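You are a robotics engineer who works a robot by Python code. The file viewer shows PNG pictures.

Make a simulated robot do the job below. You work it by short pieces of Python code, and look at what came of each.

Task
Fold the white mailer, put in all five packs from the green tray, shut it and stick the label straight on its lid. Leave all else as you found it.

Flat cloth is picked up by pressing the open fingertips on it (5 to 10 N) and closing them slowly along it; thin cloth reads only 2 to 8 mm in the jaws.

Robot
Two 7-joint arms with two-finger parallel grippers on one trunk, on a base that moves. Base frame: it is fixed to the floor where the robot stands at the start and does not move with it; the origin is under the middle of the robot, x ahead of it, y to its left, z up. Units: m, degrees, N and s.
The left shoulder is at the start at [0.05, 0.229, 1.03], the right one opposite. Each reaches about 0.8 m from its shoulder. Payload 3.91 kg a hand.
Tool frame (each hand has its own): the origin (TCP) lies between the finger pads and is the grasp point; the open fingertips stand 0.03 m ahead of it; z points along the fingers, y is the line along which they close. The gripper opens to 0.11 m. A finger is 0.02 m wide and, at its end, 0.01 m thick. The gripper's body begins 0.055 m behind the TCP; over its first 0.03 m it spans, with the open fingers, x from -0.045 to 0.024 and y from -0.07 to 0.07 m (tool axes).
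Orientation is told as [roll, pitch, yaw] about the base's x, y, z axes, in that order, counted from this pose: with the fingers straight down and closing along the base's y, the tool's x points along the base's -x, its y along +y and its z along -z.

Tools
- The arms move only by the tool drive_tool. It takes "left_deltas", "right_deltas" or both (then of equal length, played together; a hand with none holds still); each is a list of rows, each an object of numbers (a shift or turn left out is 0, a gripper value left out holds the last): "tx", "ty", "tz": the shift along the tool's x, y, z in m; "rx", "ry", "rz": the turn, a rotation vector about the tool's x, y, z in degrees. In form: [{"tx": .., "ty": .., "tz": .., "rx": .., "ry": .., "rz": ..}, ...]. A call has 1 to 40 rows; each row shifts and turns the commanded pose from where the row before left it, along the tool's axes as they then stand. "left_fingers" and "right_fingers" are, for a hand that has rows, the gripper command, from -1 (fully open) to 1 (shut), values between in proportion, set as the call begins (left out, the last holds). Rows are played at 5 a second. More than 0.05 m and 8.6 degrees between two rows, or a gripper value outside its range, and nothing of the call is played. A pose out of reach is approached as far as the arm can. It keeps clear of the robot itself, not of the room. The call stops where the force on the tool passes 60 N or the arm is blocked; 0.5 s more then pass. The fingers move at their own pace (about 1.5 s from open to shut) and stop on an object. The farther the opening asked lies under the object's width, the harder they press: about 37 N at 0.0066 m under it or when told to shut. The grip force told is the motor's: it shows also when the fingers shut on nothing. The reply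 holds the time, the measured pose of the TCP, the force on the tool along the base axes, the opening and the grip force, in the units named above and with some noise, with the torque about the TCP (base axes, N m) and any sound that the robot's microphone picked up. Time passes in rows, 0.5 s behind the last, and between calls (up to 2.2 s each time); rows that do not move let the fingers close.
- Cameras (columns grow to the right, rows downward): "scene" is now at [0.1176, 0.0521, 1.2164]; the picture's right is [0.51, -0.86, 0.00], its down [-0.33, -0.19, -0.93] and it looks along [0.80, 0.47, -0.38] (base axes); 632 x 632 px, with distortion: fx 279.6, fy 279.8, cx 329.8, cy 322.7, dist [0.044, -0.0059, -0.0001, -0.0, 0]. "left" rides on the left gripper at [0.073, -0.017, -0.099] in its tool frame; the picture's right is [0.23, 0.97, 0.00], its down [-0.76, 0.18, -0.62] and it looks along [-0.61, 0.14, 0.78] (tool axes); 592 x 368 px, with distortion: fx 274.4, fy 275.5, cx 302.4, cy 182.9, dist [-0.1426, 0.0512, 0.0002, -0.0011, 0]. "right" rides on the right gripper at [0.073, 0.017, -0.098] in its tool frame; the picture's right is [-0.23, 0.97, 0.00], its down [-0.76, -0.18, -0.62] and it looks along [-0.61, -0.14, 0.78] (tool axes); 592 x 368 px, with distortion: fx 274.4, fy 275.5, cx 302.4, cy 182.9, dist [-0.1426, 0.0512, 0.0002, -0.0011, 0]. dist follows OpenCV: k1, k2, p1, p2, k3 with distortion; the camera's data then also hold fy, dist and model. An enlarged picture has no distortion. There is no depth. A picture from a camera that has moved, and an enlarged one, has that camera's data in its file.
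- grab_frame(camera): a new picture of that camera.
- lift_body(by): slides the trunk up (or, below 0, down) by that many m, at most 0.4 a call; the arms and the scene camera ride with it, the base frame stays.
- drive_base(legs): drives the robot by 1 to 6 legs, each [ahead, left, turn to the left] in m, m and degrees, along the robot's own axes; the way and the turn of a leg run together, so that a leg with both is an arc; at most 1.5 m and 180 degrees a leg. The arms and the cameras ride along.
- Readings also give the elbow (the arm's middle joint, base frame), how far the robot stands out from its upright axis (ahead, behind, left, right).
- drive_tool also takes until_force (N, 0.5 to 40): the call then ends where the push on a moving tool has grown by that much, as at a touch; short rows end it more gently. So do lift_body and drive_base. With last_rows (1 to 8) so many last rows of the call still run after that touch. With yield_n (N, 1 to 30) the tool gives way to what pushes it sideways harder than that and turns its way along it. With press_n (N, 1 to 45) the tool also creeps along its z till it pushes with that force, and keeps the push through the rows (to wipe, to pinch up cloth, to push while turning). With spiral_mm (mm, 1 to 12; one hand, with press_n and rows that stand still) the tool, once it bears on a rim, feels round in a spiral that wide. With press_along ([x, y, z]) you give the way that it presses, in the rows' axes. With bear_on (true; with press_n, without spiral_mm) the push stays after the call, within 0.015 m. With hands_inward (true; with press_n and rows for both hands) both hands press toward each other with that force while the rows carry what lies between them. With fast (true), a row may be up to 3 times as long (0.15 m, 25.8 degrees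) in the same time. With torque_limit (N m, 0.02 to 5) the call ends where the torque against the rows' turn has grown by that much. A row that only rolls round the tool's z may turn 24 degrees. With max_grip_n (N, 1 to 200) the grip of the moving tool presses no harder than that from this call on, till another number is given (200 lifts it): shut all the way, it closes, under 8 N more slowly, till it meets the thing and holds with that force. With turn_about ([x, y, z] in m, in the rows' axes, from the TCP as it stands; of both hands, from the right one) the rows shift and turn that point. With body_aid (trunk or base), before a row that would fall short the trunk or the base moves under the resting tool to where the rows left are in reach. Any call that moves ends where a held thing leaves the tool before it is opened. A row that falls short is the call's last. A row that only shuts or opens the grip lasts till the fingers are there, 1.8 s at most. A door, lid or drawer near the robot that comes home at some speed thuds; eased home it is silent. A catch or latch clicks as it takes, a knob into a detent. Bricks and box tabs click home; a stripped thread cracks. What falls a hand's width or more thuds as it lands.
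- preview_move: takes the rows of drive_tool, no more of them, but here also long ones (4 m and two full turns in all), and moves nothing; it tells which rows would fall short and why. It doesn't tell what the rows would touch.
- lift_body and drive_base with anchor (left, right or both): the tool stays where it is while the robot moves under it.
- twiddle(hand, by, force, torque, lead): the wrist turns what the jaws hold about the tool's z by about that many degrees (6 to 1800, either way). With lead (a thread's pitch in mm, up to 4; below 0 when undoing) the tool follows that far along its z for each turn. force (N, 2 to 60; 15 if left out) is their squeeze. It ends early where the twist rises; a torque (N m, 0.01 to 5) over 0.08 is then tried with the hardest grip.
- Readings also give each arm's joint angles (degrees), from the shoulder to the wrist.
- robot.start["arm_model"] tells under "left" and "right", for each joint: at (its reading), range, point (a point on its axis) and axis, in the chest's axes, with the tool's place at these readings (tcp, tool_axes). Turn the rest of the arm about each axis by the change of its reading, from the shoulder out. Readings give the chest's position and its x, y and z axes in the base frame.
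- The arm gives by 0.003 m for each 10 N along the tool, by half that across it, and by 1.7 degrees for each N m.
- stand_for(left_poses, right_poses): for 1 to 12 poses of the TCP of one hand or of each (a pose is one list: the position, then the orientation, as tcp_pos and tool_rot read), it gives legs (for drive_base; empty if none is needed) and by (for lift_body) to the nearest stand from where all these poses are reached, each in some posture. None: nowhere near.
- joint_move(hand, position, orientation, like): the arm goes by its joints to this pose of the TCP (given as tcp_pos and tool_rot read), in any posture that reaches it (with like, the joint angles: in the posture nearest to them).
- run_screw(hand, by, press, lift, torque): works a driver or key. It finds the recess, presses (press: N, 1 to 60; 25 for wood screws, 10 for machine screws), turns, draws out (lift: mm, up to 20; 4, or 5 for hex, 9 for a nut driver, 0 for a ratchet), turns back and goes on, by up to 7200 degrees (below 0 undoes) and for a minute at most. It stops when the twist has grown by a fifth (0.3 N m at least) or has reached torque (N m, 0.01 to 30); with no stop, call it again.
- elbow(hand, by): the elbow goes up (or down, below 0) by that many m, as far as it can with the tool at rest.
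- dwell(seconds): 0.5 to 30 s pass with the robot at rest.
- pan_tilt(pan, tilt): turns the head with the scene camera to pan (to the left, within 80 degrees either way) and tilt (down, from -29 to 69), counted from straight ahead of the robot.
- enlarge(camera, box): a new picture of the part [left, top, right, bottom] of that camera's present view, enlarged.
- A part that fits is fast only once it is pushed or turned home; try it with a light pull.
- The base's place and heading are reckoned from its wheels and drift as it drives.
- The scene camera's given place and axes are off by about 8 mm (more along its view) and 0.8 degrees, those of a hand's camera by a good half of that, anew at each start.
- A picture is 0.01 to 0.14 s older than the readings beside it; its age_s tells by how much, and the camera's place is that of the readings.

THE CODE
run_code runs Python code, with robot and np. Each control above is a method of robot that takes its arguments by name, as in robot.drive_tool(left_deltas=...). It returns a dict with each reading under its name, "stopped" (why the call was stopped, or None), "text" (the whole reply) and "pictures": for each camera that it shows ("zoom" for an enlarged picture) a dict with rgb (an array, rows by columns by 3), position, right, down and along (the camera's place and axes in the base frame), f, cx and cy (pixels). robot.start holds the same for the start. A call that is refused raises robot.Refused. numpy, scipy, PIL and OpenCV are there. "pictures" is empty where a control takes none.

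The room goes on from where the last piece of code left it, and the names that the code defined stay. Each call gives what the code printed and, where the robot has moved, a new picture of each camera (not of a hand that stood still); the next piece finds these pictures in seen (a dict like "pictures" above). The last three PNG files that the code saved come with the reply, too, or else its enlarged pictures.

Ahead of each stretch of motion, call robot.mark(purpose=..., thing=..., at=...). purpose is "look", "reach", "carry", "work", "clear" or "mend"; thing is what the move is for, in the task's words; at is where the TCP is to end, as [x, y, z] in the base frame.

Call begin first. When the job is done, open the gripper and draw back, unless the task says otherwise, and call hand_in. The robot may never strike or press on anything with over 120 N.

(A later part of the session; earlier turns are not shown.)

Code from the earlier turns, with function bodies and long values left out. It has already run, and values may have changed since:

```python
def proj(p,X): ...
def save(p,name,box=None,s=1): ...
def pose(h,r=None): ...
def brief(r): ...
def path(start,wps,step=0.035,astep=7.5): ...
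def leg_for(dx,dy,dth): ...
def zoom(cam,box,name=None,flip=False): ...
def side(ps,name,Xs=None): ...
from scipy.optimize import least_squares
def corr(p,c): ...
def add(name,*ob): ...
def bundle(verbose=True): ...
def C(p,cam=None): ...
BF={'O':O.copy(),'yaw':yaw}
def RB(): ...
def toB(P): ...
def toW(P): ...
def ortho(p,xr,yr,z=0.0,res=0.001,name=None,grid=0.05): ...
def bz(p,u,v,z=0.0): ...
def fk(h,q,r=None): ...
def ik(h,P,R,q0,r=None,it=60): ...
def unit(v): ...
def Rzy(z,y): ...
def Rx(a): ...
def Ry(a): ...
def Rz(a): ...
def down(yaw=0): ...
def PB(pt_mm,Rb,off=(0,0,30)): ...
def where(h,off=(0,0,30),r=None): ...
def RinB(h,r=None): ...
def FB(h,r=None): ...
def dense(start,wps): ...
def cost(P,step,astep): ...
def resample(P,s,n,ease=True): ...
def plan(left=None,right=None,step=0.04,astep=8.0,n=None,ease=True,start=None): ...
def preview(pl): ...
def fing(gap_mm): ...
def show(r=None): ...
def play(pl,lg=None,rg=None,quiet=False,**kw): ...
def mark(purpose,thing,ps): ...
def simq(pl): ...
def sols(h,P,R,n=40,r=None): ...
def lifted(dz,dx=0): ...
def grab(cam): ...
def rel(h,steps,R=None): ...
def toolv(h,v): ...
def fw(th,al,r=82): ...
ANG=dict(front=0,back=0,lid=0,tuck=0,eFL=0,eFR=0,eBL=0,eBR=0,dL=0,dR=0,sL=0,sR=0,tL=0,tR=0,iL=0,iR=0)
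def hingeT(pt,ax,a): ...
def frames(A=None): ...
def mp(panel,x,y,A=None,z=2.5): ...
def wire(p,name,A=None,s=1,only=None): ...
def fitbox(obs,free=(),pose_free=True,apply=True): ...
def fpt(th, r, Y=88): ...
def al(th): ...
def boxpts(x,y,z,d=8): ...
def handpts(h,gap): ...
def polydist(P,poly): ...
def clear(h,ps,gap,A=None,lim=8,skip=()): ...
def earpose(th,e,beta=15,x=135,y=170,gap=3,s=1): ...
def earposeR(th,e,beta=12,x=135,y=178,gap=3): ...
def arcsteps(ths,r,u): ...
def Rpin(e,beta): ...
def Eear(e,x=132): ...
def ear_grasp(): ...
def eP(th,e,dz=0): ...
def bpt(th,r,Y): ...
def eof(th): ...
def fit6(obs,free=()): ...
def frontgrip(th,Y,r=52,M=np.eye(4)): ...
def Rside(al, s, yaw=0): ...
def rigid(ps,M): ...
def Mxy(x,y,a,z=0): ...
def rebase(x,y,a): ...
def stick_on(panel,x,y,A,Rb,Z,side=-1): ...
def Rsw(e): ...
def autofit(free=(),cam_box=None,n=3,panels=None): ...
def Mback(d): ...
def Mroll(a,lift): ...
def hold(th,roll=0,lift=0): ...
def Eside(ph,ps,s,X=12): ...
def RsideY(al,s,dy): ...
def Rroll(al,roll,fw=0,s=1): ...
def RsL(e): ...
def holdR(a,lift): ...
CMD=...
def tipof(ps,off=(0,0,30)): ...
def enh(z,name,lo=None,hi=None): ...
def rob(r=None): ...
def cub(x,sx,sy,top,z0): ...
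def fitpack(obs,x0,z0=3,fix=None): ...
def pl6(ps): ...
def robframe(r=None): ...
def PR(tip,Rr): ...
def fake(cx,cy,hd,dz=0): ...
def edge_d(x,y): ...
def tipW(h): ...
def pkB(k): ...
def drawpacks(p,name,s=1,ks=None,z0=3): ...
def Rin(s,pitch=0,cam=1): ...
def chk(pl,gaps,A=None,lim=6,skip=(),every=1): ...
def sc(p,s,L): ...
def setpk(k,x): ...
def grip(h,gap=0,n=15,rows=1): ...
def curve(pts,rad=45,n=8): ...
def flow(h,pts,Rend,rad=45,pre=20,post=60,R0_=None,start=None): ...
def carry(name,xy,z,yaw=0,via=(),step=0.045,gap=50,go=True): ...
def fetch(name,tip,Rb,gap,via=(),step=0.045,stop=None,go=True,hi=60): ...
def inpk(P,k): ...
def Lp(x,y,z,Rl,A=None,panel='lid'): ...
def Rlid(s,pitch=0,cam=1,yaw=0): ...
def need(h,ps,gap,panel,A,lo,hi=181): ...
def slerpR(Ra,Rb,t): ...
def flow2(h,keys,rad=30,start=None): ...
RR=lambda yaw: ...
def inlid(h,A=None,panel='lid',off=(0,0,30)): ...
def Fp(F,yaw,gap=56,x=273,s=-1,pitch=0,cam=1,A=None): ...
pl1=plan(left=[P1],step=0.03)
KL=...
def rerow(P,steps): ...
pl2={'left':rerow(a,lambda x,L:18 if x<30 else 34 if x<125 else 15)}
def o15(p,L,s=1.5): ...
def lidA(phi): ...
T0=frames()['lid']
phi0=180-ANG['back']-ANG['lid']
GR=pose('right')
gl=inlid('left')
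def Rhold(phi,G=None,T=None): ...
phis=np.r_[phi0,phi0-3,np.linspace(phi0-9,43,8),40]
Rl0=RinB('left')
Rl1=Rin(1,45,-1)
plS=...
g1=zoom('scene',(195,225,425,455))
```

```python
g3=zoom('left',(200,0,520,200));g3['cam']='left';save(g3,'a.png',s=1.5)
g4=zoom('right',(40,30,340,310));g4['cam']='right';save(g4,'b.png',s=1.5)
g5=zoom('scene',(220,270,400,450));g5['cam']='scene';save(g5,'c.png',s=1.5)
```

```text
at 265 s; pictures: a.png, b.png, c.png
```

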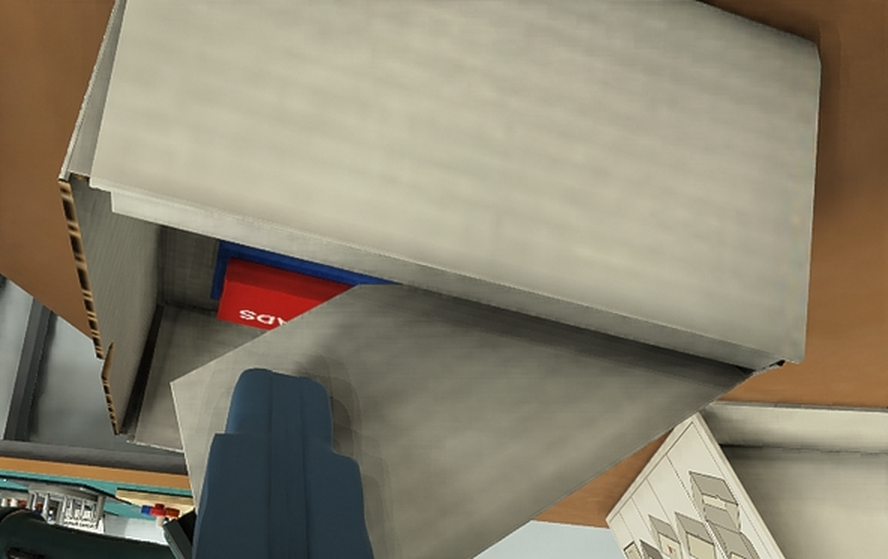

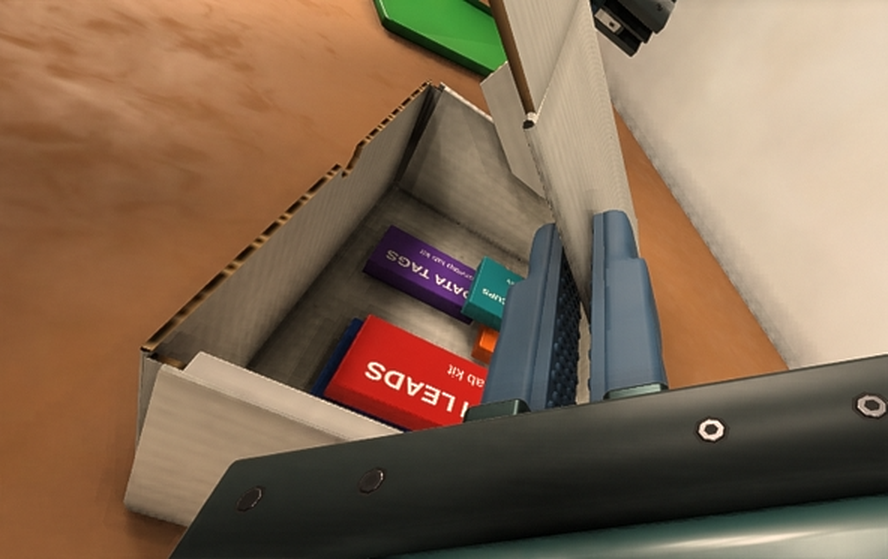

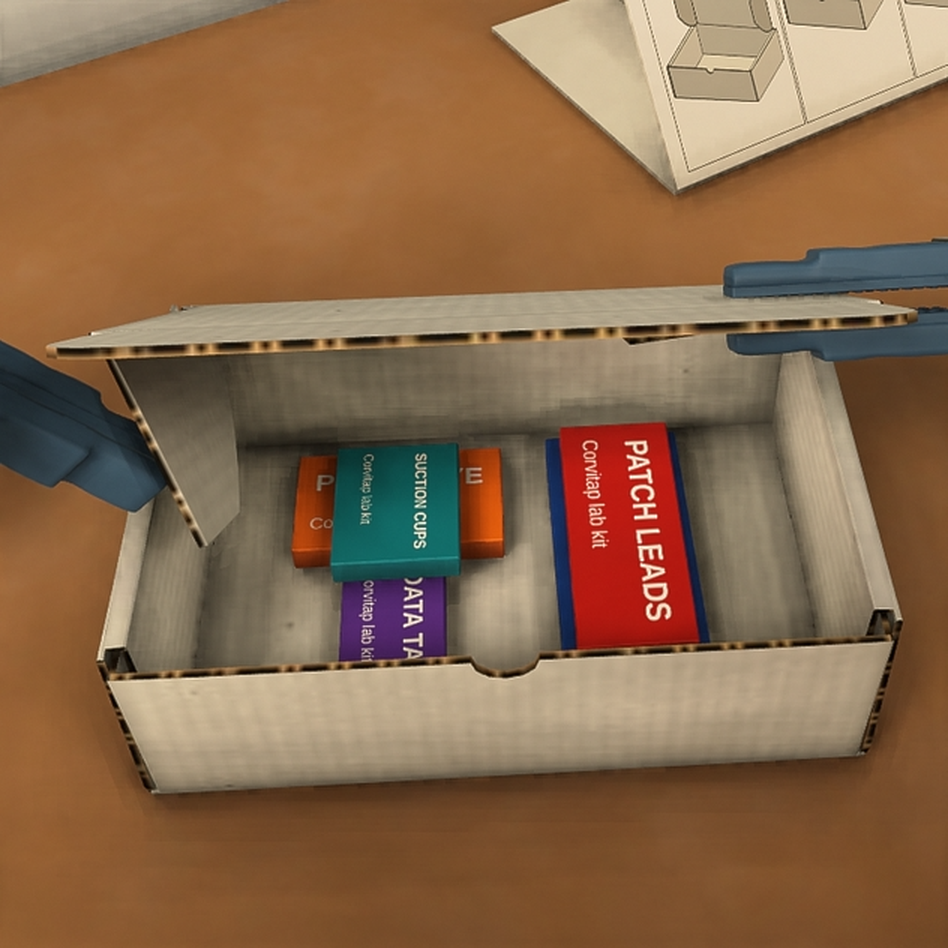

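```python
def fitz(obs,free=(),apply=True):
    O0,y0=BF['O'].copy(),BF['yaw'];R0_=RB();cp=[C(o[0]) for o in obs]
    def res(x):
        BF['O']=O0+R0_@[x[0]/1000,x[1]/1000,0];BF['yaw']=y0+np.radians(x[2]);A=dict(zip(free,x[3:]));out=[];T=frames(A)
        for c,(p,u,v,pn,a,b,zz) in zip(cp,obs):
            W=toW((T[pn]@[a,b,zz,1])[:3]/1000);out+=list((proj(c,W)[0]-[u,v])/c['f']*np.dot(W-c['position'],c['along'])*1000)
        return np.r_[out,x[:3]*0.001,(x[3:]-[ANG[k] for k in free])*0.02]
    s=least_squares(res,np.r_[0,0,0,[ANG[k] for k in free]],x_scale=1.0,loss='soft_l1');f=res(s.x)
    print('shift',s.x[:3].round(2),{k:round(float(a),1) for k,a in zip(free,s.x[3:])},'res mm',f[:2*len(obs)].round(1))
    if apply: ANG.update(dict(zip(free,s.x[3:])))
    else: BF['O'],BF['yaw']=O0,y0
ob=o15(g3,[(59,180,'front',-164,125.5,0),(114,433,'front',-164,-125.5,0),(90,181,'sL',-82.5,212,0),(804,359,'sL',82.5,212,0),(819,43,'sL',82.5,128.5,0),(171,382,'dL',289,190.5,0),(358,286,'dL',232,190.5,0),(783,364,'back',163,125.5,1.5)])+\
 o15(g4,[(141,349,'front',-164,-125.5,0),(429,82,'front',-164,125.5,0),(160,366,'sR',-82.5,-212,0),(124,506,'sR',-82.5,-128.5,0),(529,124,'lid',321,-117.5,1.5),(481,83,'dL',289,190.5,3)])+\
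 o15(g5,[(109,681,'front',-164,125.5,0),(890,641,'front',-164,-125.5,0),(97,661,'sL',-82.5,212,0),(902,620,'sR',-82.5,-212,0),(151,791,'sL',-82.5,128.5,0),(866,752,'sR',-82.5,-128.5,0),(204,546,'dL',289,190.5,1.5),(90,334,'lid',321,117.5,0),(882,302,'lid',321,-117.5,0),(47,351,'tuck',390,111,1.5),(917,316,'tuck',390,-111,1.5)])
fitz(ob,('front','back','lid','tuck','dL'))
wire(g5,'c.png',s=1.5);print(inlid('left'),inlid('right'),180-ANG['back']-ANG['lid']);show()
```

```text
shift [ 3.62  4.91 -1.75] {'front': 86.3, 'back': 91.0, 'lid': 48.8, 'tuck': -0.7, 'dL': 109.5} res mm [-0.3 -0.6 -0.4  2.6 -0.9 -0.2 -0.9  0.5 -0.1  0.5 -0.5  0.2  0.2 -0.6
 -1.5 -2.  -0.7  0.8 -0.  -1.2 -1.3  1.5 -2.4  2.1 -1.2  2.7 -0.9  2.
 -1.7 -2.2 -0.1 -2.1 -1.7 -2.1 -0.7 -1.8 -2.7 -1.   0.1 -0.9 -0.1 -1.6
 -1.1 -0.9 -1.7 -0.9 -3.4  0.2  0.2 -0.1]
[276.5 110.9  50.7] [272.8 -79.9   3.9] 40.23276660252209
t 265.3 stopped: None
  left tip [-37.8 110.9 118.2] z [ 0.02 -0.71 -0.71] y [ 1.    0.03 -0.  ] F [ 0.5  2.1 -0.5] gap 0.0 g 26.7 q [ 55  61 -58 113 105 -62 -44]
  right tip [ -4.8 -79.9 151.6] z [-0.02  1.   -0.01] y [0.64 0.02 0.77] F [-1.6 -2.6  2.7] gap 0.0073 g 25.8 q [  41   40  -48   86  -37   63 -138]
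  > left joints allow a turn about the tool's z of: [130.0, -220.0]
  > right joints allow a turn about the tool's z of: [360.0, -40.0]
at 265 s; pictures: c.png
```

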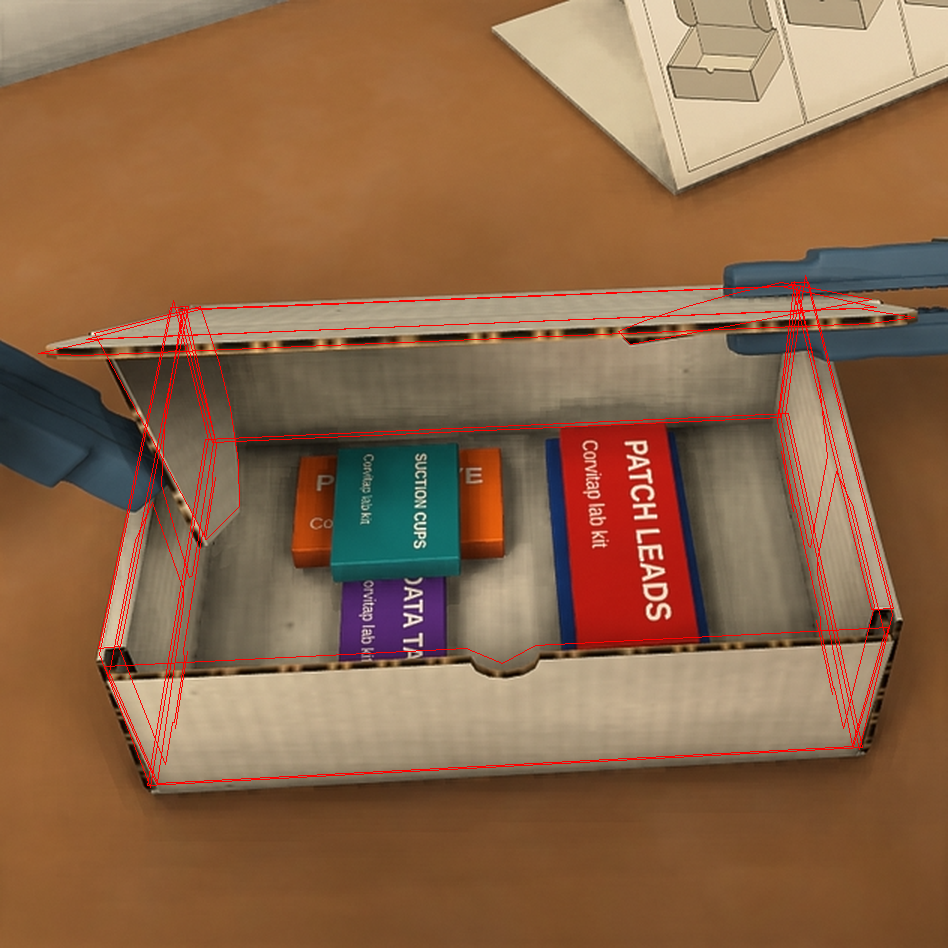

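```python
ANG['dL']=90
T0=frames()['lid'];GR=pose('right');BK=ANG['back'];phi0=180-BK-ANG['lid']
def lidA(phi): return {'back':BK,'lid':180-phi-BK}
Rt=Rin(1,70,-1);FP=np.concatenate([v for k,v in handpts('left',0).items() if k[0]=='f'])-[0,0,30]
def tuckpose(phi,beta,b=47,Y=-62,off=0):
    T=frames({**lidA(phi),'tuck':beta})['tuck'];X=FP@Rt.T;n=-T[:3,2];k=np.argmin(X@n)
    c=(T@[321+b,Y,0,1])[:3]+n*off
    p=c-X[k];p[1]=Y;return PB(p,Rt)
t=where('left')
KL=[PB(t+[0,36,26],RinB('left')),PB((-75,150,222),slerpR(RinB('left'),Rt,0.4)),PB((-86,-55,232),Rt),tuckpose(33,0,off=6)]
a=plan(left=flow2('left',KL,rad=[25,45,25]),step=0.002,ease=False)['left']
PLf=rerow(a,lambda x,L:18 if x<30 else 42 if x<L-45 else 22)
n1=len(PLf)-1;seq=[(phi0+(33-phi0)*min(1,i/4),0) for i in range(n1+1)]
for be in(8,24,40,56,71,85,98,108): PLf.append(tuckpose(33,be));seq.append((33,be))
for ph,be in((30,108),(27,107),(24,105)): PLf.append(tuckpose(ph,be));seq.append((ph,be))
plT={'left':PLf,'right':[Rhold(p) for p,b in seq]}
for i,(ph,be) in enumerate(seq):
    A={**lidA(ph),'tuck':be}
    print(i,round(ph),be,tipof(PLf[i]),clear('left',PLf[i],0,A,lim=10),clear('right',plT['right'][i],7,A,lim=10,skip=('dR','lid')),mp('tuck',398,0,A,z=0).round())
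preview(plT);simq(plT)
```

```text
0 40 0 [-37.8 110.9 118.2] {'f+/dL': -1, 'f-/dL': -1} {} [-98.   0. 235.]
1 38 0 [-37.8 125.5 128.7] {'f+/dL': -1, 'f-/dL': -1} {} [-103.    0.  230.]
2 37 0 [-39.2 138.4 140.9] {} {} [-107.    0.  224.]
3 35 0 [-54.2 148.3 178.6] {} {} [-112.    0.  218.]
4 33 0 [-71.4 137.1 213.6] {} {} [-116.    0.  212.]
5 33 0 [-77.8  97.9 224.5] {} {} [-116.    0.  212.]
6 33 0 [-80.1  55.7 226.6] {} {} [-116.    0.  212.]
7 33 0 [-82.2  15.5 228.6] {} {} [-116.    0.  212.]
8 33 0 [-84.5 -26.6 230.6] {} {} [-116.    0.  212.]
9 33 0 [-79.5 -60.  211.2] {} {} [-116.    0.  212.]
10 33 0 [-77.3 -62.  203.8] {'f-/tuck': 6} {} [-116.    0.  212.]
11 33 8 [-83.9 -62.  193.2] {'f+/tuck': 4, 'f-/tuck': 0} {} [-121.    0.  202.]
12 33 24 [-88.1 -62.  180.8] {'f+/tuck': 2, 'f-/tuck': 0} {} [-128.    0.  182.]
13 33 40 [-108.8  -62.   167.7] {'f+/tuck': 0, 'f-/tuck': 1} {} [-129.    0.  161.]
14 33 56 [-105.8  -62.   155. ] {'f+/tuck': 0, 'f-/tuck': 4} {} [-123.    0.  140.]
15 33 71 [-99.9 -62.  144.2] {'f+/tuck': 0, 'f-/tuck': 6} {} [-114.    0.  122.]
16 33 85 [-92.  -62.  135.8] {'f+/tuck': 0, 'f-/tuck': 8} {} [-101.    0.  109.]
17 33 98 [-83.1 -62.  130. ] {'f+/tuck': 0, 'f-/tuck': 9} {} [-86.   0.  99.]
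18 33 108 [-75.5 -62.  127. ] {'f+/lid': 8, 'f+/tuck': 0, 'f-/tuck': 10} {} [-73.   0.  95.]
19 30 108 [-77.5 -62.  119.2] {'f+/lid': 6, 'f+/tuck': 0, 'f-/tuck': 10} {} [-74.   0.  86.]
20 27 107 [-79.8 -62.  111.6] {'f+/lid': 4, 'f+/tuck': 0, 'f-/tuck': 10} {} [-75.   0.  79.]
21 24 105 [-86.6 -62.   80.5] {'f+/front': -1, 'f+/lid': 5, 'f+/tuck': 0, 'f-/front': -1, 'body/lid': 4, 'body/tuck': 4} {} [-77.   0.  71.]
preview 21 rows: every row is in reach
left 0 [ 54.  61. -57. 113. 105. -62. -44.] err 0.0000 elbow [-250.  482.  243.] wrist [-42. 266. 274.]
left 4 [ 69.  63. -52. 120. 109. -80. -30.] err 0.0000 elbow [-242.  488.  287.] wrist [-74. 264. 394.]
left 8 [ 91.  28. -72. 111.  99. -85.  -2.] err 0.0000 elbow [-117.  340.  343.] wrist [-85.  55. 435.]
left 12 [ 92.  22. -81. 109.  94. -78.   0.] err 0.0000 elbow [-107.  310.  343.] wrist [-88.  13. 388.]
left 16 [ 88.  23. -86. 110.  89. -74.   1.] err 0.0000 elbow [-108.  313.  323.] wrist [-92.  13. 343.]
left 20 [ 85.  23. -87. 108.  87. -72.  -2.] err 0.0000 elbow [-109.  312.  308.] wrist [-80.  13. 318.]
left 21 [ 82.  23. -89. 109.  82. -70.  -1.] err 0.0000 elbow [-111.  313.  290.] wrist [-87.  13. 287.]
right 0 [  40.   39.  -46.   86.  -39.   64. -136.] err 0.0000 elbow [-275. -423.  149.] wrist [  -1. -300.  155.]
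right 4 [  33.   35.  -35.   87.  -49.   68. -139.] err 0.0000 elbow [-290. -404.  120.] wrist [  -9. -300.  144.]
right 8 [  30.   31.  -29.   87.  -54.   72. -136.] err 0.0000 elbow [-294. -389.  105.] wrist [  -9. -300.  144.]
right 12 [  29.   29.  -26.   87.  -58.   74. -135.] err 0.0000 elbow [-296. -379.   97.] wrist [  -9. -300.  144.]
right 16 [  28.   27.  -24.   87.  -59.   75. -134.] err 0.0000 elbow [-297. -372.   93.] wrist [  -9. -300.  144.]
right 20 [  26.   26.  -21.   87.  -62.   76. -140.] err 0.0000 elbow [-305. -365.   84.] wrist [ -15. -300.  134.]
right 21 [  25.   25.  -20.   87.  -63.   77. -144.] err 0.0000 elbow [-308. -362.   81.] wrist [ -18. -300.  129.]
at 265 s; pictures: scene
```

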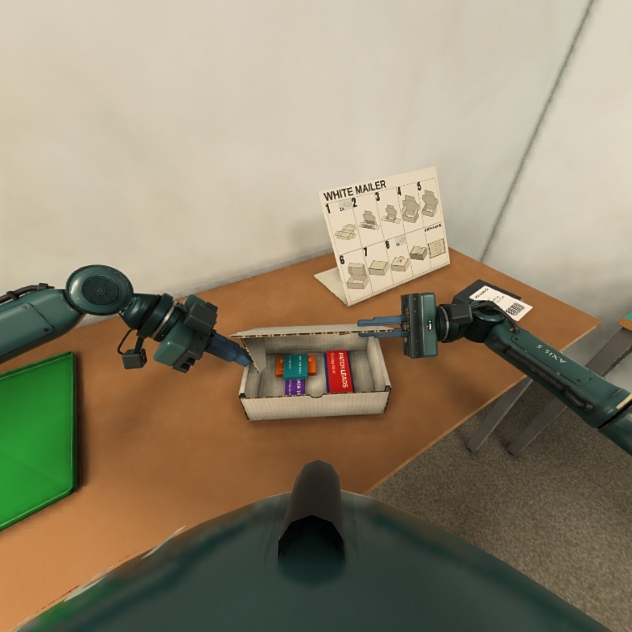

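```python
Rt=Ry(-12)@Rin(1,70,-1)
def tuckpose(phi,beta,b=50,Y=-62,off=0):
    T=frames({**lidA(phi),'tuck':beta})['tuck'];X=FP@Rt.T;n=-T[:3,2]
    c=(T@[321+b,Y,0,1])[:3]+n*(off-(X@n).min());return PB(c,Rt)
KL=[PB(t+[0,36,26],RinB('left')),PB((-75,150,224),slerpR(RinB('left'),Rt,0.4)),PB((-88,-52,236),Rt),tuckpose(33,0,off=6)]
a=plan(left=flow2('left',KL,rad=[25,45,25]),step=0.002,ease=False)['left']
PLf=rerow(a,lambda x,L:18 if x<30 else 42 if x<L-45 else 22)
n1=len(PLf)-1;seq=[(phi0+(33-phi0)*min(1,i/4),0) for i in range(n1+1)]
for be in(8,24,40,56,71,85,98,108): PLf.append(tuckpose(33,be));seq.append((33,be))
for ph,be in((30,108),(27,107),(24.5,105)): PLf.append(tuckpose(ph,be,b=49));seq.append((ph,be))
plT={'left':PLf,'right':[Rhold(p) for p,b in seq]}
for i,(ph,be) in enumerate(seq):
    A={**lidA(ph),'tuck':be}
    print(i,round(ph),be,tipof(PLf[i]),clear('left',PLf[i],0,A,lim=10),mp('tuck',398,0,A,z=0).round())
preview(plT)
```

```text
0 40 0 [-37.8 110.9 118.2] {'f+/dL': -1, 'f-/dL': -1} [-98.   0. 235.]
1 38 0 [-37.8 125.5 128.7] {'f+/dL': -1, 'f-/dL': -1} [-103.    0.  230.]
2 37 0 [-39.2 138.5 141. ] {} [-107.    0.  224.]
3 35 0 [-53.9 148.3 178.7] {} [-112.    0.  218.]
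4 33 0 [-70.8 138.5 214.2] {} [-116.    0.  212.]
5 33 0 [-78.2 100.2 227. ] {} [-116.    0.  212.]
6 33 0 [-80.9  58.  229.5] {} [-116.    0.  212.]
7 33 0 [-83.5  17.7 231.9] {} [-116.    0.  212.]
8 33 0 [-86.2 -24.4 234.4] {} [-116.    0.  212.]
9 33 0 [-85.3 -59.7 215.5] {} [-116.    0.  212.]
10 33 0 [-84.6 -62.  210. ] {'f-/tuck': 6} [-116.    0.  212.]
11 33 8 [-92.9 -62.  199. ] {'f+/tuck': 6, 'f-/tuck': 0} [-121.    0.  202.]
12 33 24 [-100.   -62.   184.5] {'f+/tuck': 4, 'f-/tuck': 0} [-128.    0.  182.]
13 33 40 [-102.3  -62.   168.2] {'f+/tuck': 1, 'f-/tuck': 0} [-129.    0.  161.]
14 33 56 [-100.6  -62.   155.2] {'f+/tuck': 0, 'f-/tuck': 2} [-123.    0.  140.]
15 33 71 [-96.8 -62.  144.8] {'f+/tuck': 0, 'f-/tuck': 4} [-114.    0.  122.]
16 33 85 [-91.  -62.  135.6] {'f+/tuck': 0, 'f-/tuck': 6} [-101.    0.  109.]
17 33 98 [-83.5 -62.  128.1] {'f+/tuck': 0, 'f-/tuck': 8} [-86.   0.  99.]
18 33 108 [-76.4 -62.  123.3] {'f+/tuck': 0, 'f-/tuck': 9} [-73.   0.  95.]
19 30 108 [-78.2 -62.  116.1] {'f+/tuck': 0, 'f-/tuck': 9} [-74.   0.  86.]
20 27 107 [-80.6 -62.  108.1] {'f+/tuck': 0, 'f-/tuck': 9} [-75.   0.  79.]
21 24 105 [-83.2 -62.  101.7] {'f+/tuck': 0, 'f-/tuck': 9} [-77.   0.  72.]
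preview 21 rows: every row is in reach
at 265 s; pictures: scene
```

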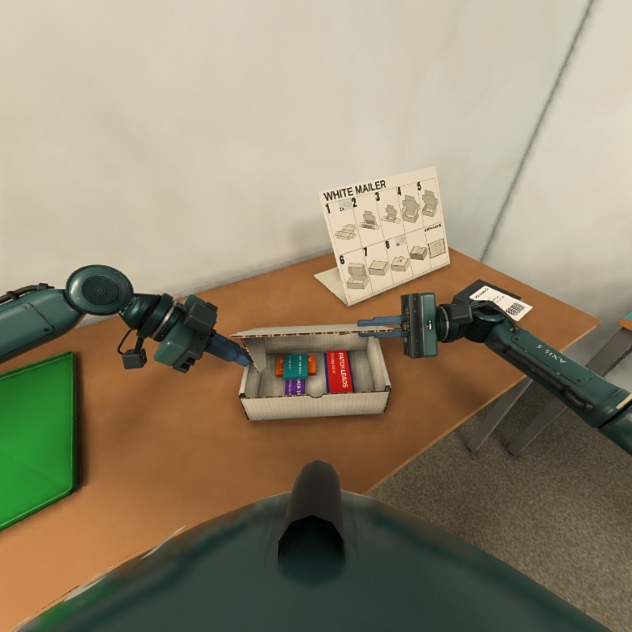

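```python
mark('work','tuck flap of the mailer: fold it in',PLf[18])
r=play({h:P[:19] for h,P in plT.items()})
ANG.update(lidA(33));ANG['tuck']=108
print(inlid('right'),inlid('left',panel='tuck'))
g5=zoom('scene',(220,270,400,450));g5['cam']='scene';wire(g5,'c.png',s=1.5)
wire(grab('right'),'b.png',s=1.5)
```

```text
t 269.4 stopped: None
  left tip [-77.5 -63.3 126.2] z [ 0.2  -0.35 -0.92] y [ 0.98 -0.01  0.21] F [-2.9  0.   6.3] gap 0.0 g 27.0 q [ 79  22 -79 116  70 -81   3]
  right tip [-12.2 -81.1 137.4] z [-0.01  1.   -0.02] y [0.53 0.02 0.85] F [ 3.4 -0.5 -0.4] gap 0.0073 g 26.2 q [  38   40  -47   87  -39   63 -145]
  > left joints allow a turn about the tool's z of: [180.0, -190.0]
  > right joints allow a turn about the tool's z of: [360.0, -40.0]
[270.7 -81.1   6. ] [368.5 -63.3 -12.3]
at 269 s; pictures: scene, right, left, c.png, b.png
```

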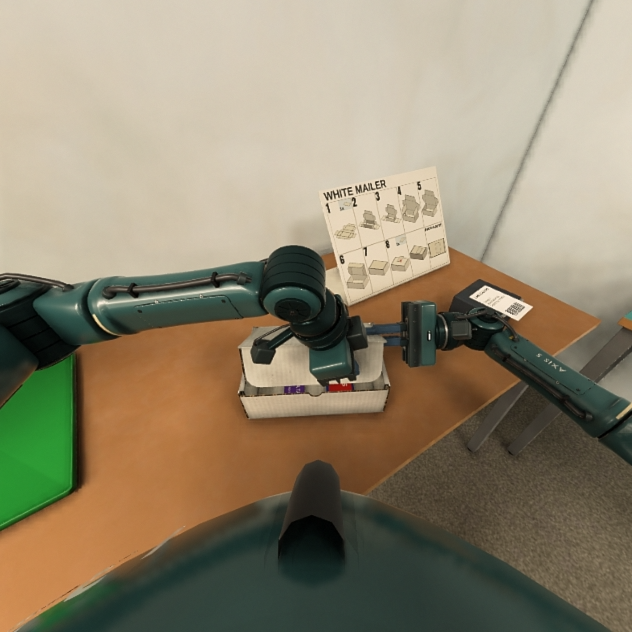

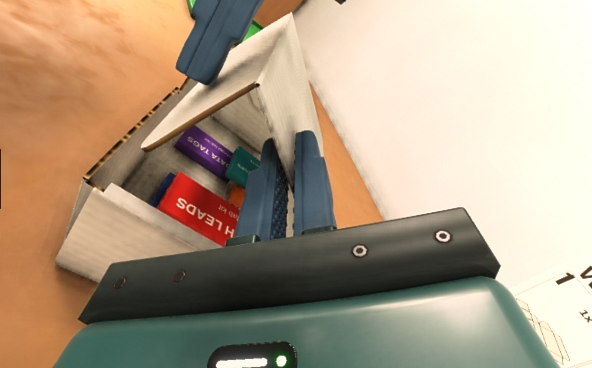

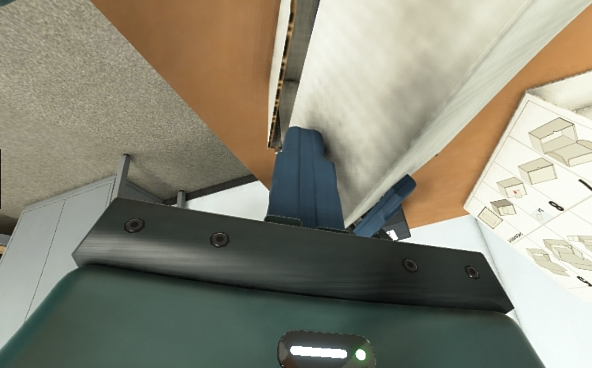

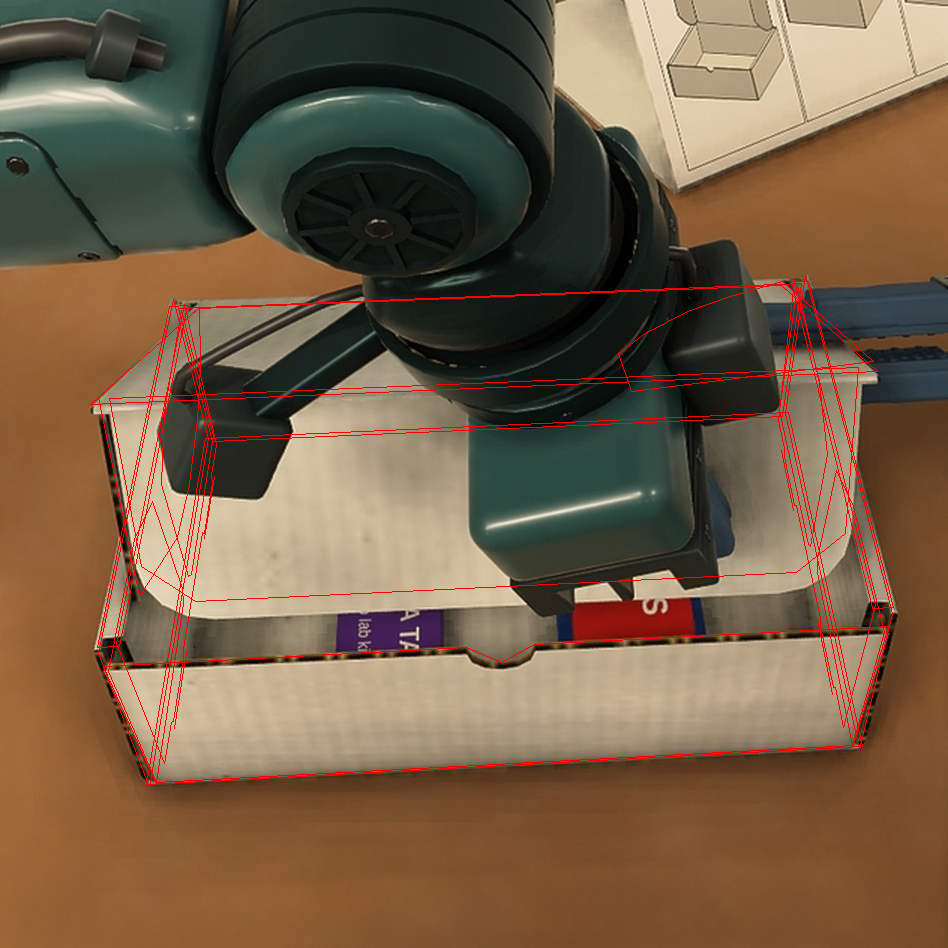

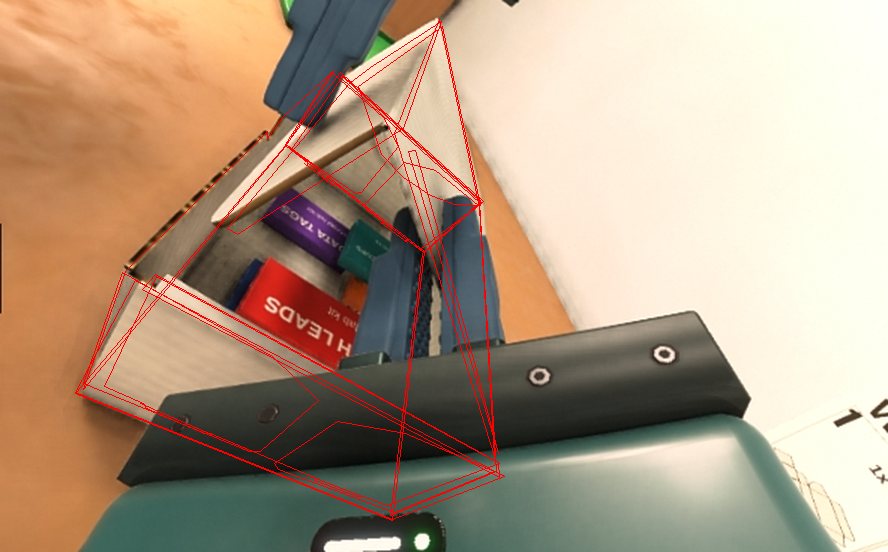

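```python
pl={'left':[PLf[18],tuckpose(31,109,b=50,off=-1.5),tuckpose(28,108,b=50,off=-1.5),tuckpose(25,106,b=49,off=-1),tuckpose(23,103,b=48)],
    'right':[Rhold(p) for p in(33,31,28,25,23)]}
print([tipof(p) for p in pl['left']])
mark('work','lid of the mailer: lower the tuck flap inside the front wall',pl['left'][-1])
r=play(pl);CMD['left'],CMD['right']=pl['left'][-1],pl['right'][-1]
ANG.update(lidA(23));ANG['tuck']=100
print(inlid('right'),inlid('left',panel='tuck'))
g5=zoom('scene',(220,270,400,450));g5['cam']='scene';wire(g5,'c.png',s=1.5)
```

```text
[array([-76.4, -62. , 123.3]), array([-75.5, -62. , 117.1]), array([-78. , -62. , 109.3]), array([-81.2, -62. , 102.6]), array([-85.1, -62. ,  99. ])]
t 270.6 stopped: None
  left tip [-84.7 -63.6  99.6] z [ 0.2  -0.35 -0.92] y [ 0.98 -0.    0.21] F [-2.   0.3  2.1] gap 0.0 g 26.2 q [ 76  22 -82 117  66 -79   4]
  right tip [-19.9 -80.6 124. ] z [-0.01  1.   -0.02] y [0.38 0.02 0.92] F [ 4.  -1.1  0.1] gap 0.0072 g 25.9 q [  35   39  -44   88  -41   63 -156]
  > left joints allow a turn about the tool's z of: [180.0, -190.0]
  > right joints allow a turn about the tool's z of: [360.0, -20.0]
[271.7 -80.6   2.6] [368.9 -63.6  -7.8]
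at 271 s; pictures: scene, right, left, c.png
```

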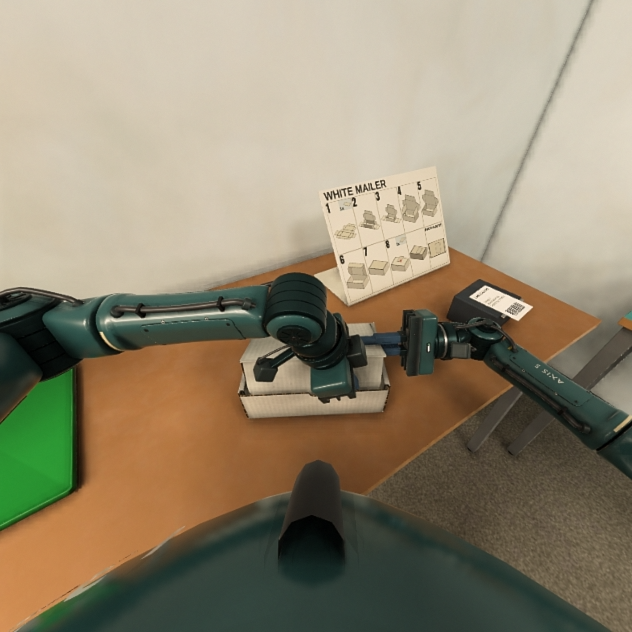

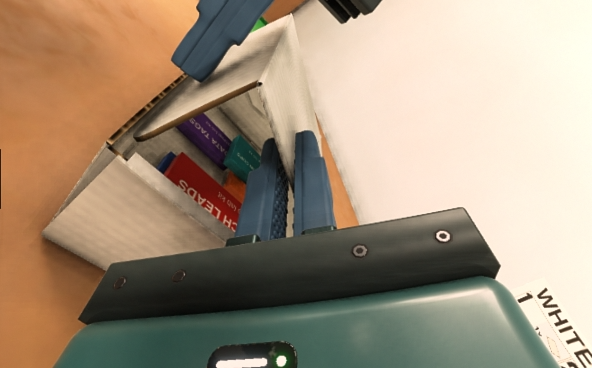

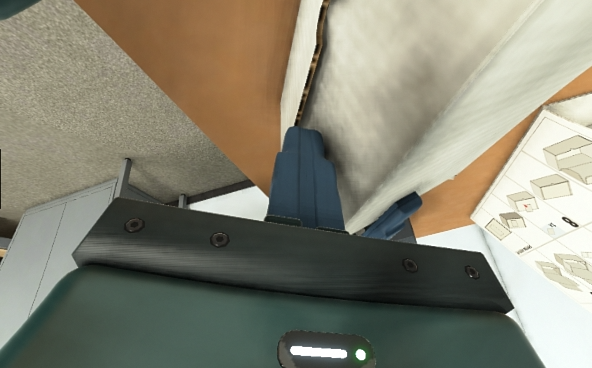

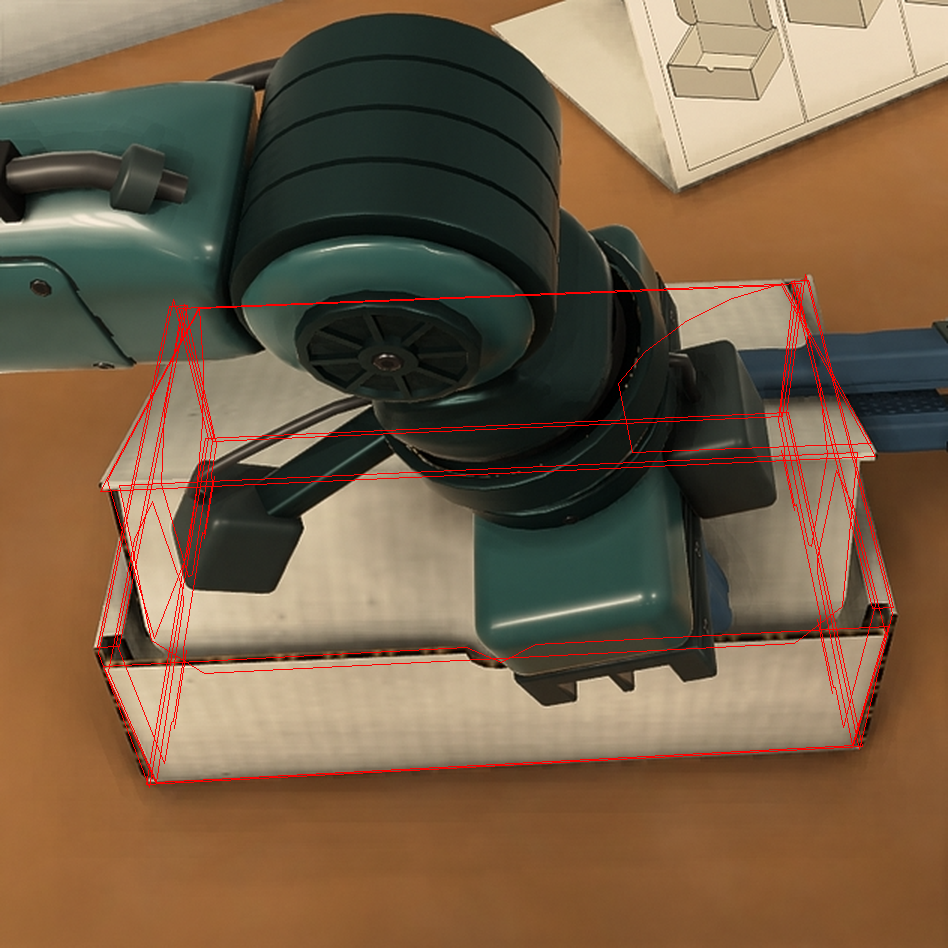

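```python
def lidpose(phi,x=302,Y=-45,off=0,R=None):
    R=Rt if R is None else R
    T=frames(lidA(phi))['lid'];X=FP@R.T;n=-T[:3,2]
    c=(T@[x,Y,0,1])[:3]+n*(off-(X@n).min());return PB(c,R)
t=where('left');Rt2=Rin(1,70,-1)
KL=[PB(t+[-7,0,18],Rt),PB((-84,-55,166),Rt),lidpose(23,off=17,R=Rt2),lidpose(23,off=0,R=Rt2)]
pl=plan(left=flow2('left',KL,rad=[10,20,12]),step=0.022)
for p in pl['left']: print(tipof(p),clear('left',p,0,lim=8))
mark('reach','lid of the mailer: hold it down from above',KL[-1])
r=play(pl);CMD['left']=KL[-1]
print(inlid('left'),inlid('right'))
```

```text
[-84.7 -63.6  99.6] {'f+/tuck': -1, 'f-/tuck': 6}
[-88.6 -63.6 110.2] {'f+/tuck': 3}
[-89.7 -61.4 130.3] {}
[-86.1 -57.7 150.2] {}
[-73.8 -53.1 163. ] {}
[-56.3 -49.1 162.6] {}
[-41.1 -45.3 155.5] {}
[-44.  -45.  144.7] {'f+/lid': 4, 'f-/lid': 0}
t 272.5 stopped: None
  left tip [-44.2 -45.  145.5] z [ 0.   -0.34 -0.94] y [ 1. -0.  0.] F [-1.3 -0.2 -0.3] gap 0.0 g 26.7 q [ 80  23 -74 102  86 -84  -9]
  right tip [-21.5 -79.4 124.4] z [-0.01  1.   -0.02] y [0.39 0.02 0.92] F [1.7 0.3 3.5] gap 0.0072 g 25.6 q [  35   40  -44   88  -41   63 -156]
  > left joints allow a turn about the tool's z of: [160.0, -180.0]
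[302.5 -45.   -7.7] [273.4 -79.4   2.8]
at 272 s; pictures: scene, left
```

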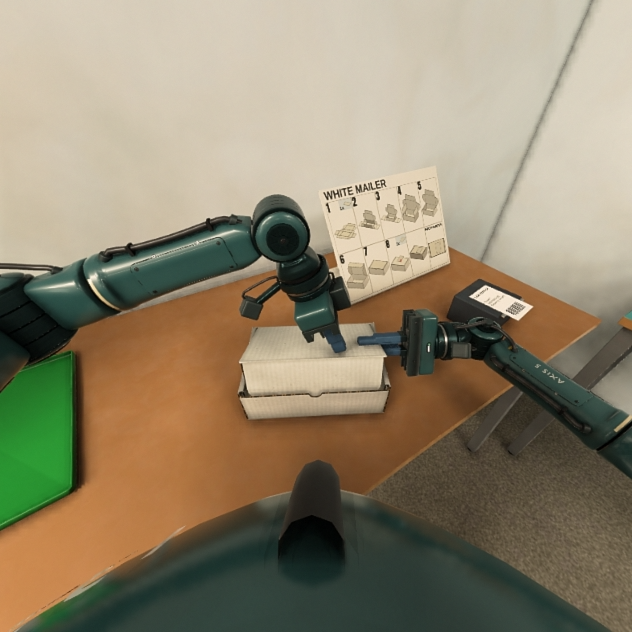

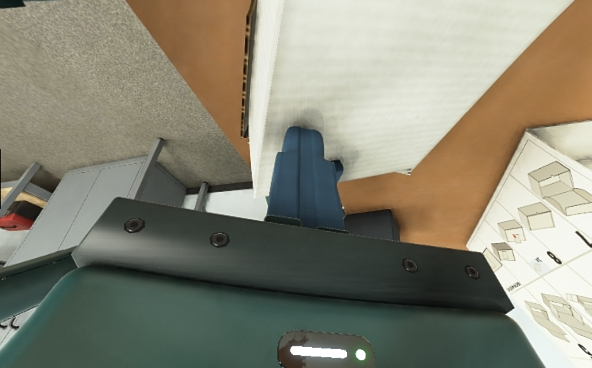

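```python
Tl=frames()['lid'];G0=pose('right')
def tiltR(a,back=0):
    M=Tl@hingeT((0,-118,4),(1,0,0),a)@np.linalg.inv(Tl);P,R=rigid(G0,M);return P-R[:,2]*back/1000,R
PR_=[G0,G0,tiltR(5),tiltR(10,1),tiltR(14,5),tiltR(14,15),tiltR(14,28),tiltR(14,44),tiltR(14,66)]
d=170
for p in PR_:
    print(tipof(p),(np.linalg.inv(Tl)@np.r_[tipof(p),1])[:3].round(1),clear('right',p,36,lim=8,skip=('dR',)))
L0=pose('left');L1=(L0[0]-[0,0,0.0025],L0[1])
pl={'right':PR_,'left':[L0]+[L1]*(len(PR_)-1)}
preview(pl)
```

```text
[-21.5 -79.4 124.4] [273.3 -79.4   2.8] {'f-/sR': 5, 'f-/tR': 5, 'f-/iR': 5}
[-21.5 -79.4 124.4] [273.3 -79.4   2.8] {'f-/sR': 5, 'f-/tR': 5, 'f-/iR': 5}
[-22.9 -79.4 121.3] [273.4 -79.4   6.2] {'f-/sR': 6, 'f-/tR': 5, 'f-/iR': 5}
[-24.1 -80.7 118.4] [273.4 -80.7   9.3] {'f-/sR': 7, 'f-/tR': 6, 'f-/iR': 6}
[-24.7 -85.  117. ] [273.4 -85.   10.9] {'f+/lid': 6, 'f-/sR': 7, 'f-/tR': 5, 'f-/iR': 5}
[-23.6 -94.7 119.4] [273.3 -94.7   8.2] {'f-/sR': 7, 'f-/tR': 6}
[ -22.3 -107.2  122.4] [ 273.3 -107.2    5. ] {}
[ -20.6 -122.7  126.3] [ 273.3 -122.7    0.7] {}
[ -18.4 -143.9  131.5] [ 273.3 -143.9   -4.9] {}
preview 8 rows: every row is in reach
at 272 s; pictures: scene
```

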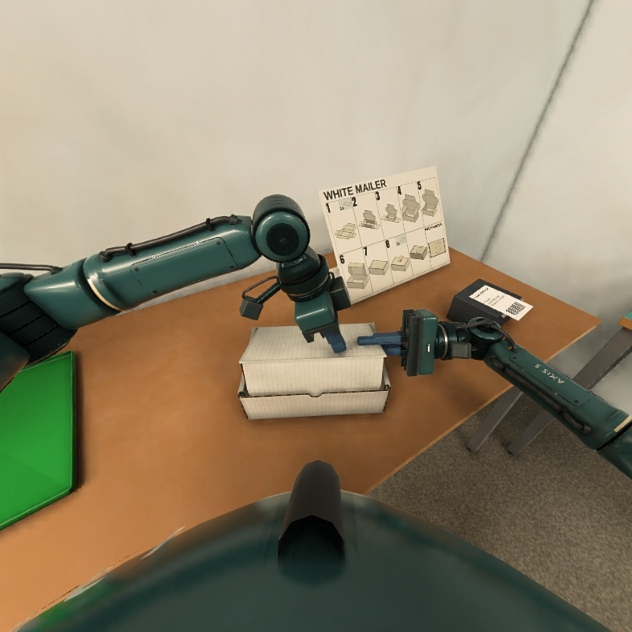

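```python
mark('clear','lid of the mailer: right hand slips out',PR_[-1])
r=play(pl,rg=36,max_grip_n=200);CMD['right']=PR_[-1]
g5=zoom('scene',(220,270,400,450));g5['cam']='scene';wire(g5,'c.png',s=1.5,A={'dR':90})
```

```text
t 274.5 stopped: None
  left tip [-44.3 -45.1 143.4] z [ 0.   -0.34 -0.94] y [ 1. -0.  0.] F [ 0.5 -0.2  2.6] gap 0.0 g 26.2 q [ 79  23 -74 102  86 -84  -9]
  right tip [ -18.2 -146.8  128.4] z [-0.11  0.97 -0.24] y [0.37 0.26 0.89] F [-0.   0.1  0.7] gap 0.0362 g 0.0 q [  45   46  -48   83  -44   76 -151]
  > left joints allow a turn about the tool's z of: [160.0, -180.0]
  > right joints allow a turn about the tool's z of: [360.0, -30.0]
at 274 s; pictures: scene, right, c.png
```

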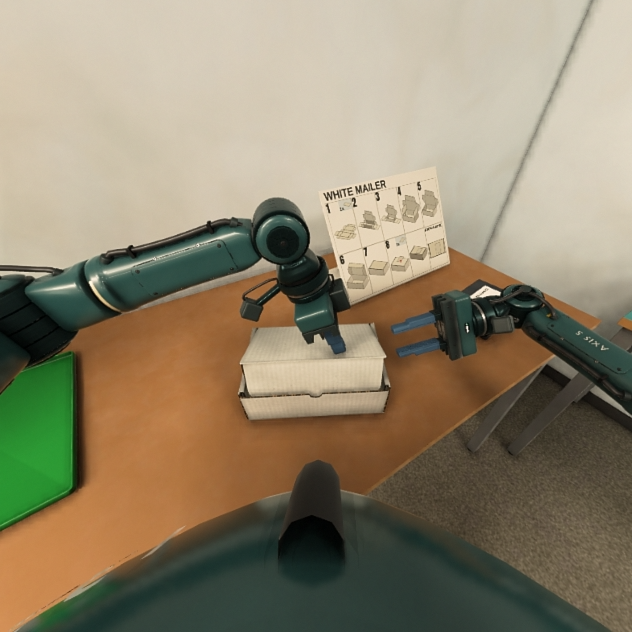

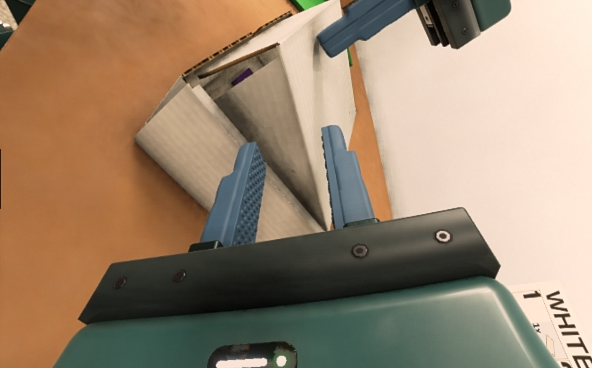

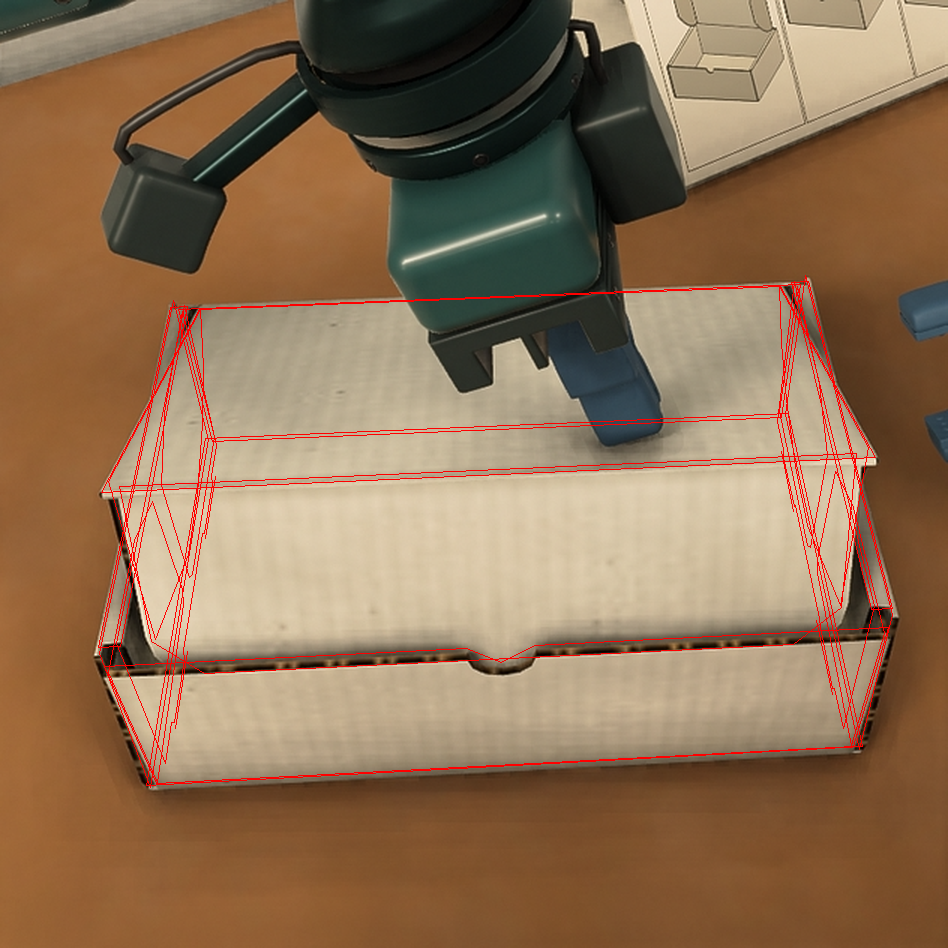

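```python
ANG['dR']=90
P_=[lidpose(p,R=Rt2) for p in(22.3,19,15,11,7,4,2,0.5,-1,-2.5)]
print([tipof(p) for p in P_])
mark('work','lid of the mailer: press it shut',P_[-2])
r=play({'left':P_},until_force=12)
g5=zoom('scene',(220,270,400,450));g5['cam']='scene';save(g5,'c.png',s=1.5)
g4=zoom('right',(100,0,400,260));g4['cam']='right';save(g4,'b.png',s=1.5)
```

```text
[array([-44.8, -45. , 143.1]), array([-48.2, -45. , 135.3]), array([-51.8, -45. , 125.6]), array([-54.6, -45. , 115.7]), array([-56.6, -45. , 105.5]), array([-57.7, -45. ,  97.8]), array([-58.1, -45. ,  92.6]), array([-58.4, -45. ,  88.7]), array([-58.5, -45. ,  85.2]), array([-58.5, -45. ,  81.8])]
t 277.4 stopped: None
  left tip [-59.2 -44.2  85. ] z [ 0.   -0.34 -0.94] y [1. 0. 0.] F [-0.9  2.9 10.9] gap 0.0 g 27.0 q [ 73  24 -78 105  79 -79  -8]
  right tip [ -17.8 -144.9  129. ] z [-0.11  0.97 -0.24] y [0.37 0.26 0.89] F [-0.5  0.2  0.8] gap 0.0362 g 0.0 q [  45   46  -48   83  -44   76 -151]
  > left joints allow a turn about the tool's z of: [160.0, -200.0]
at 277 s; pictures: scene, left, c.png, b.png
```

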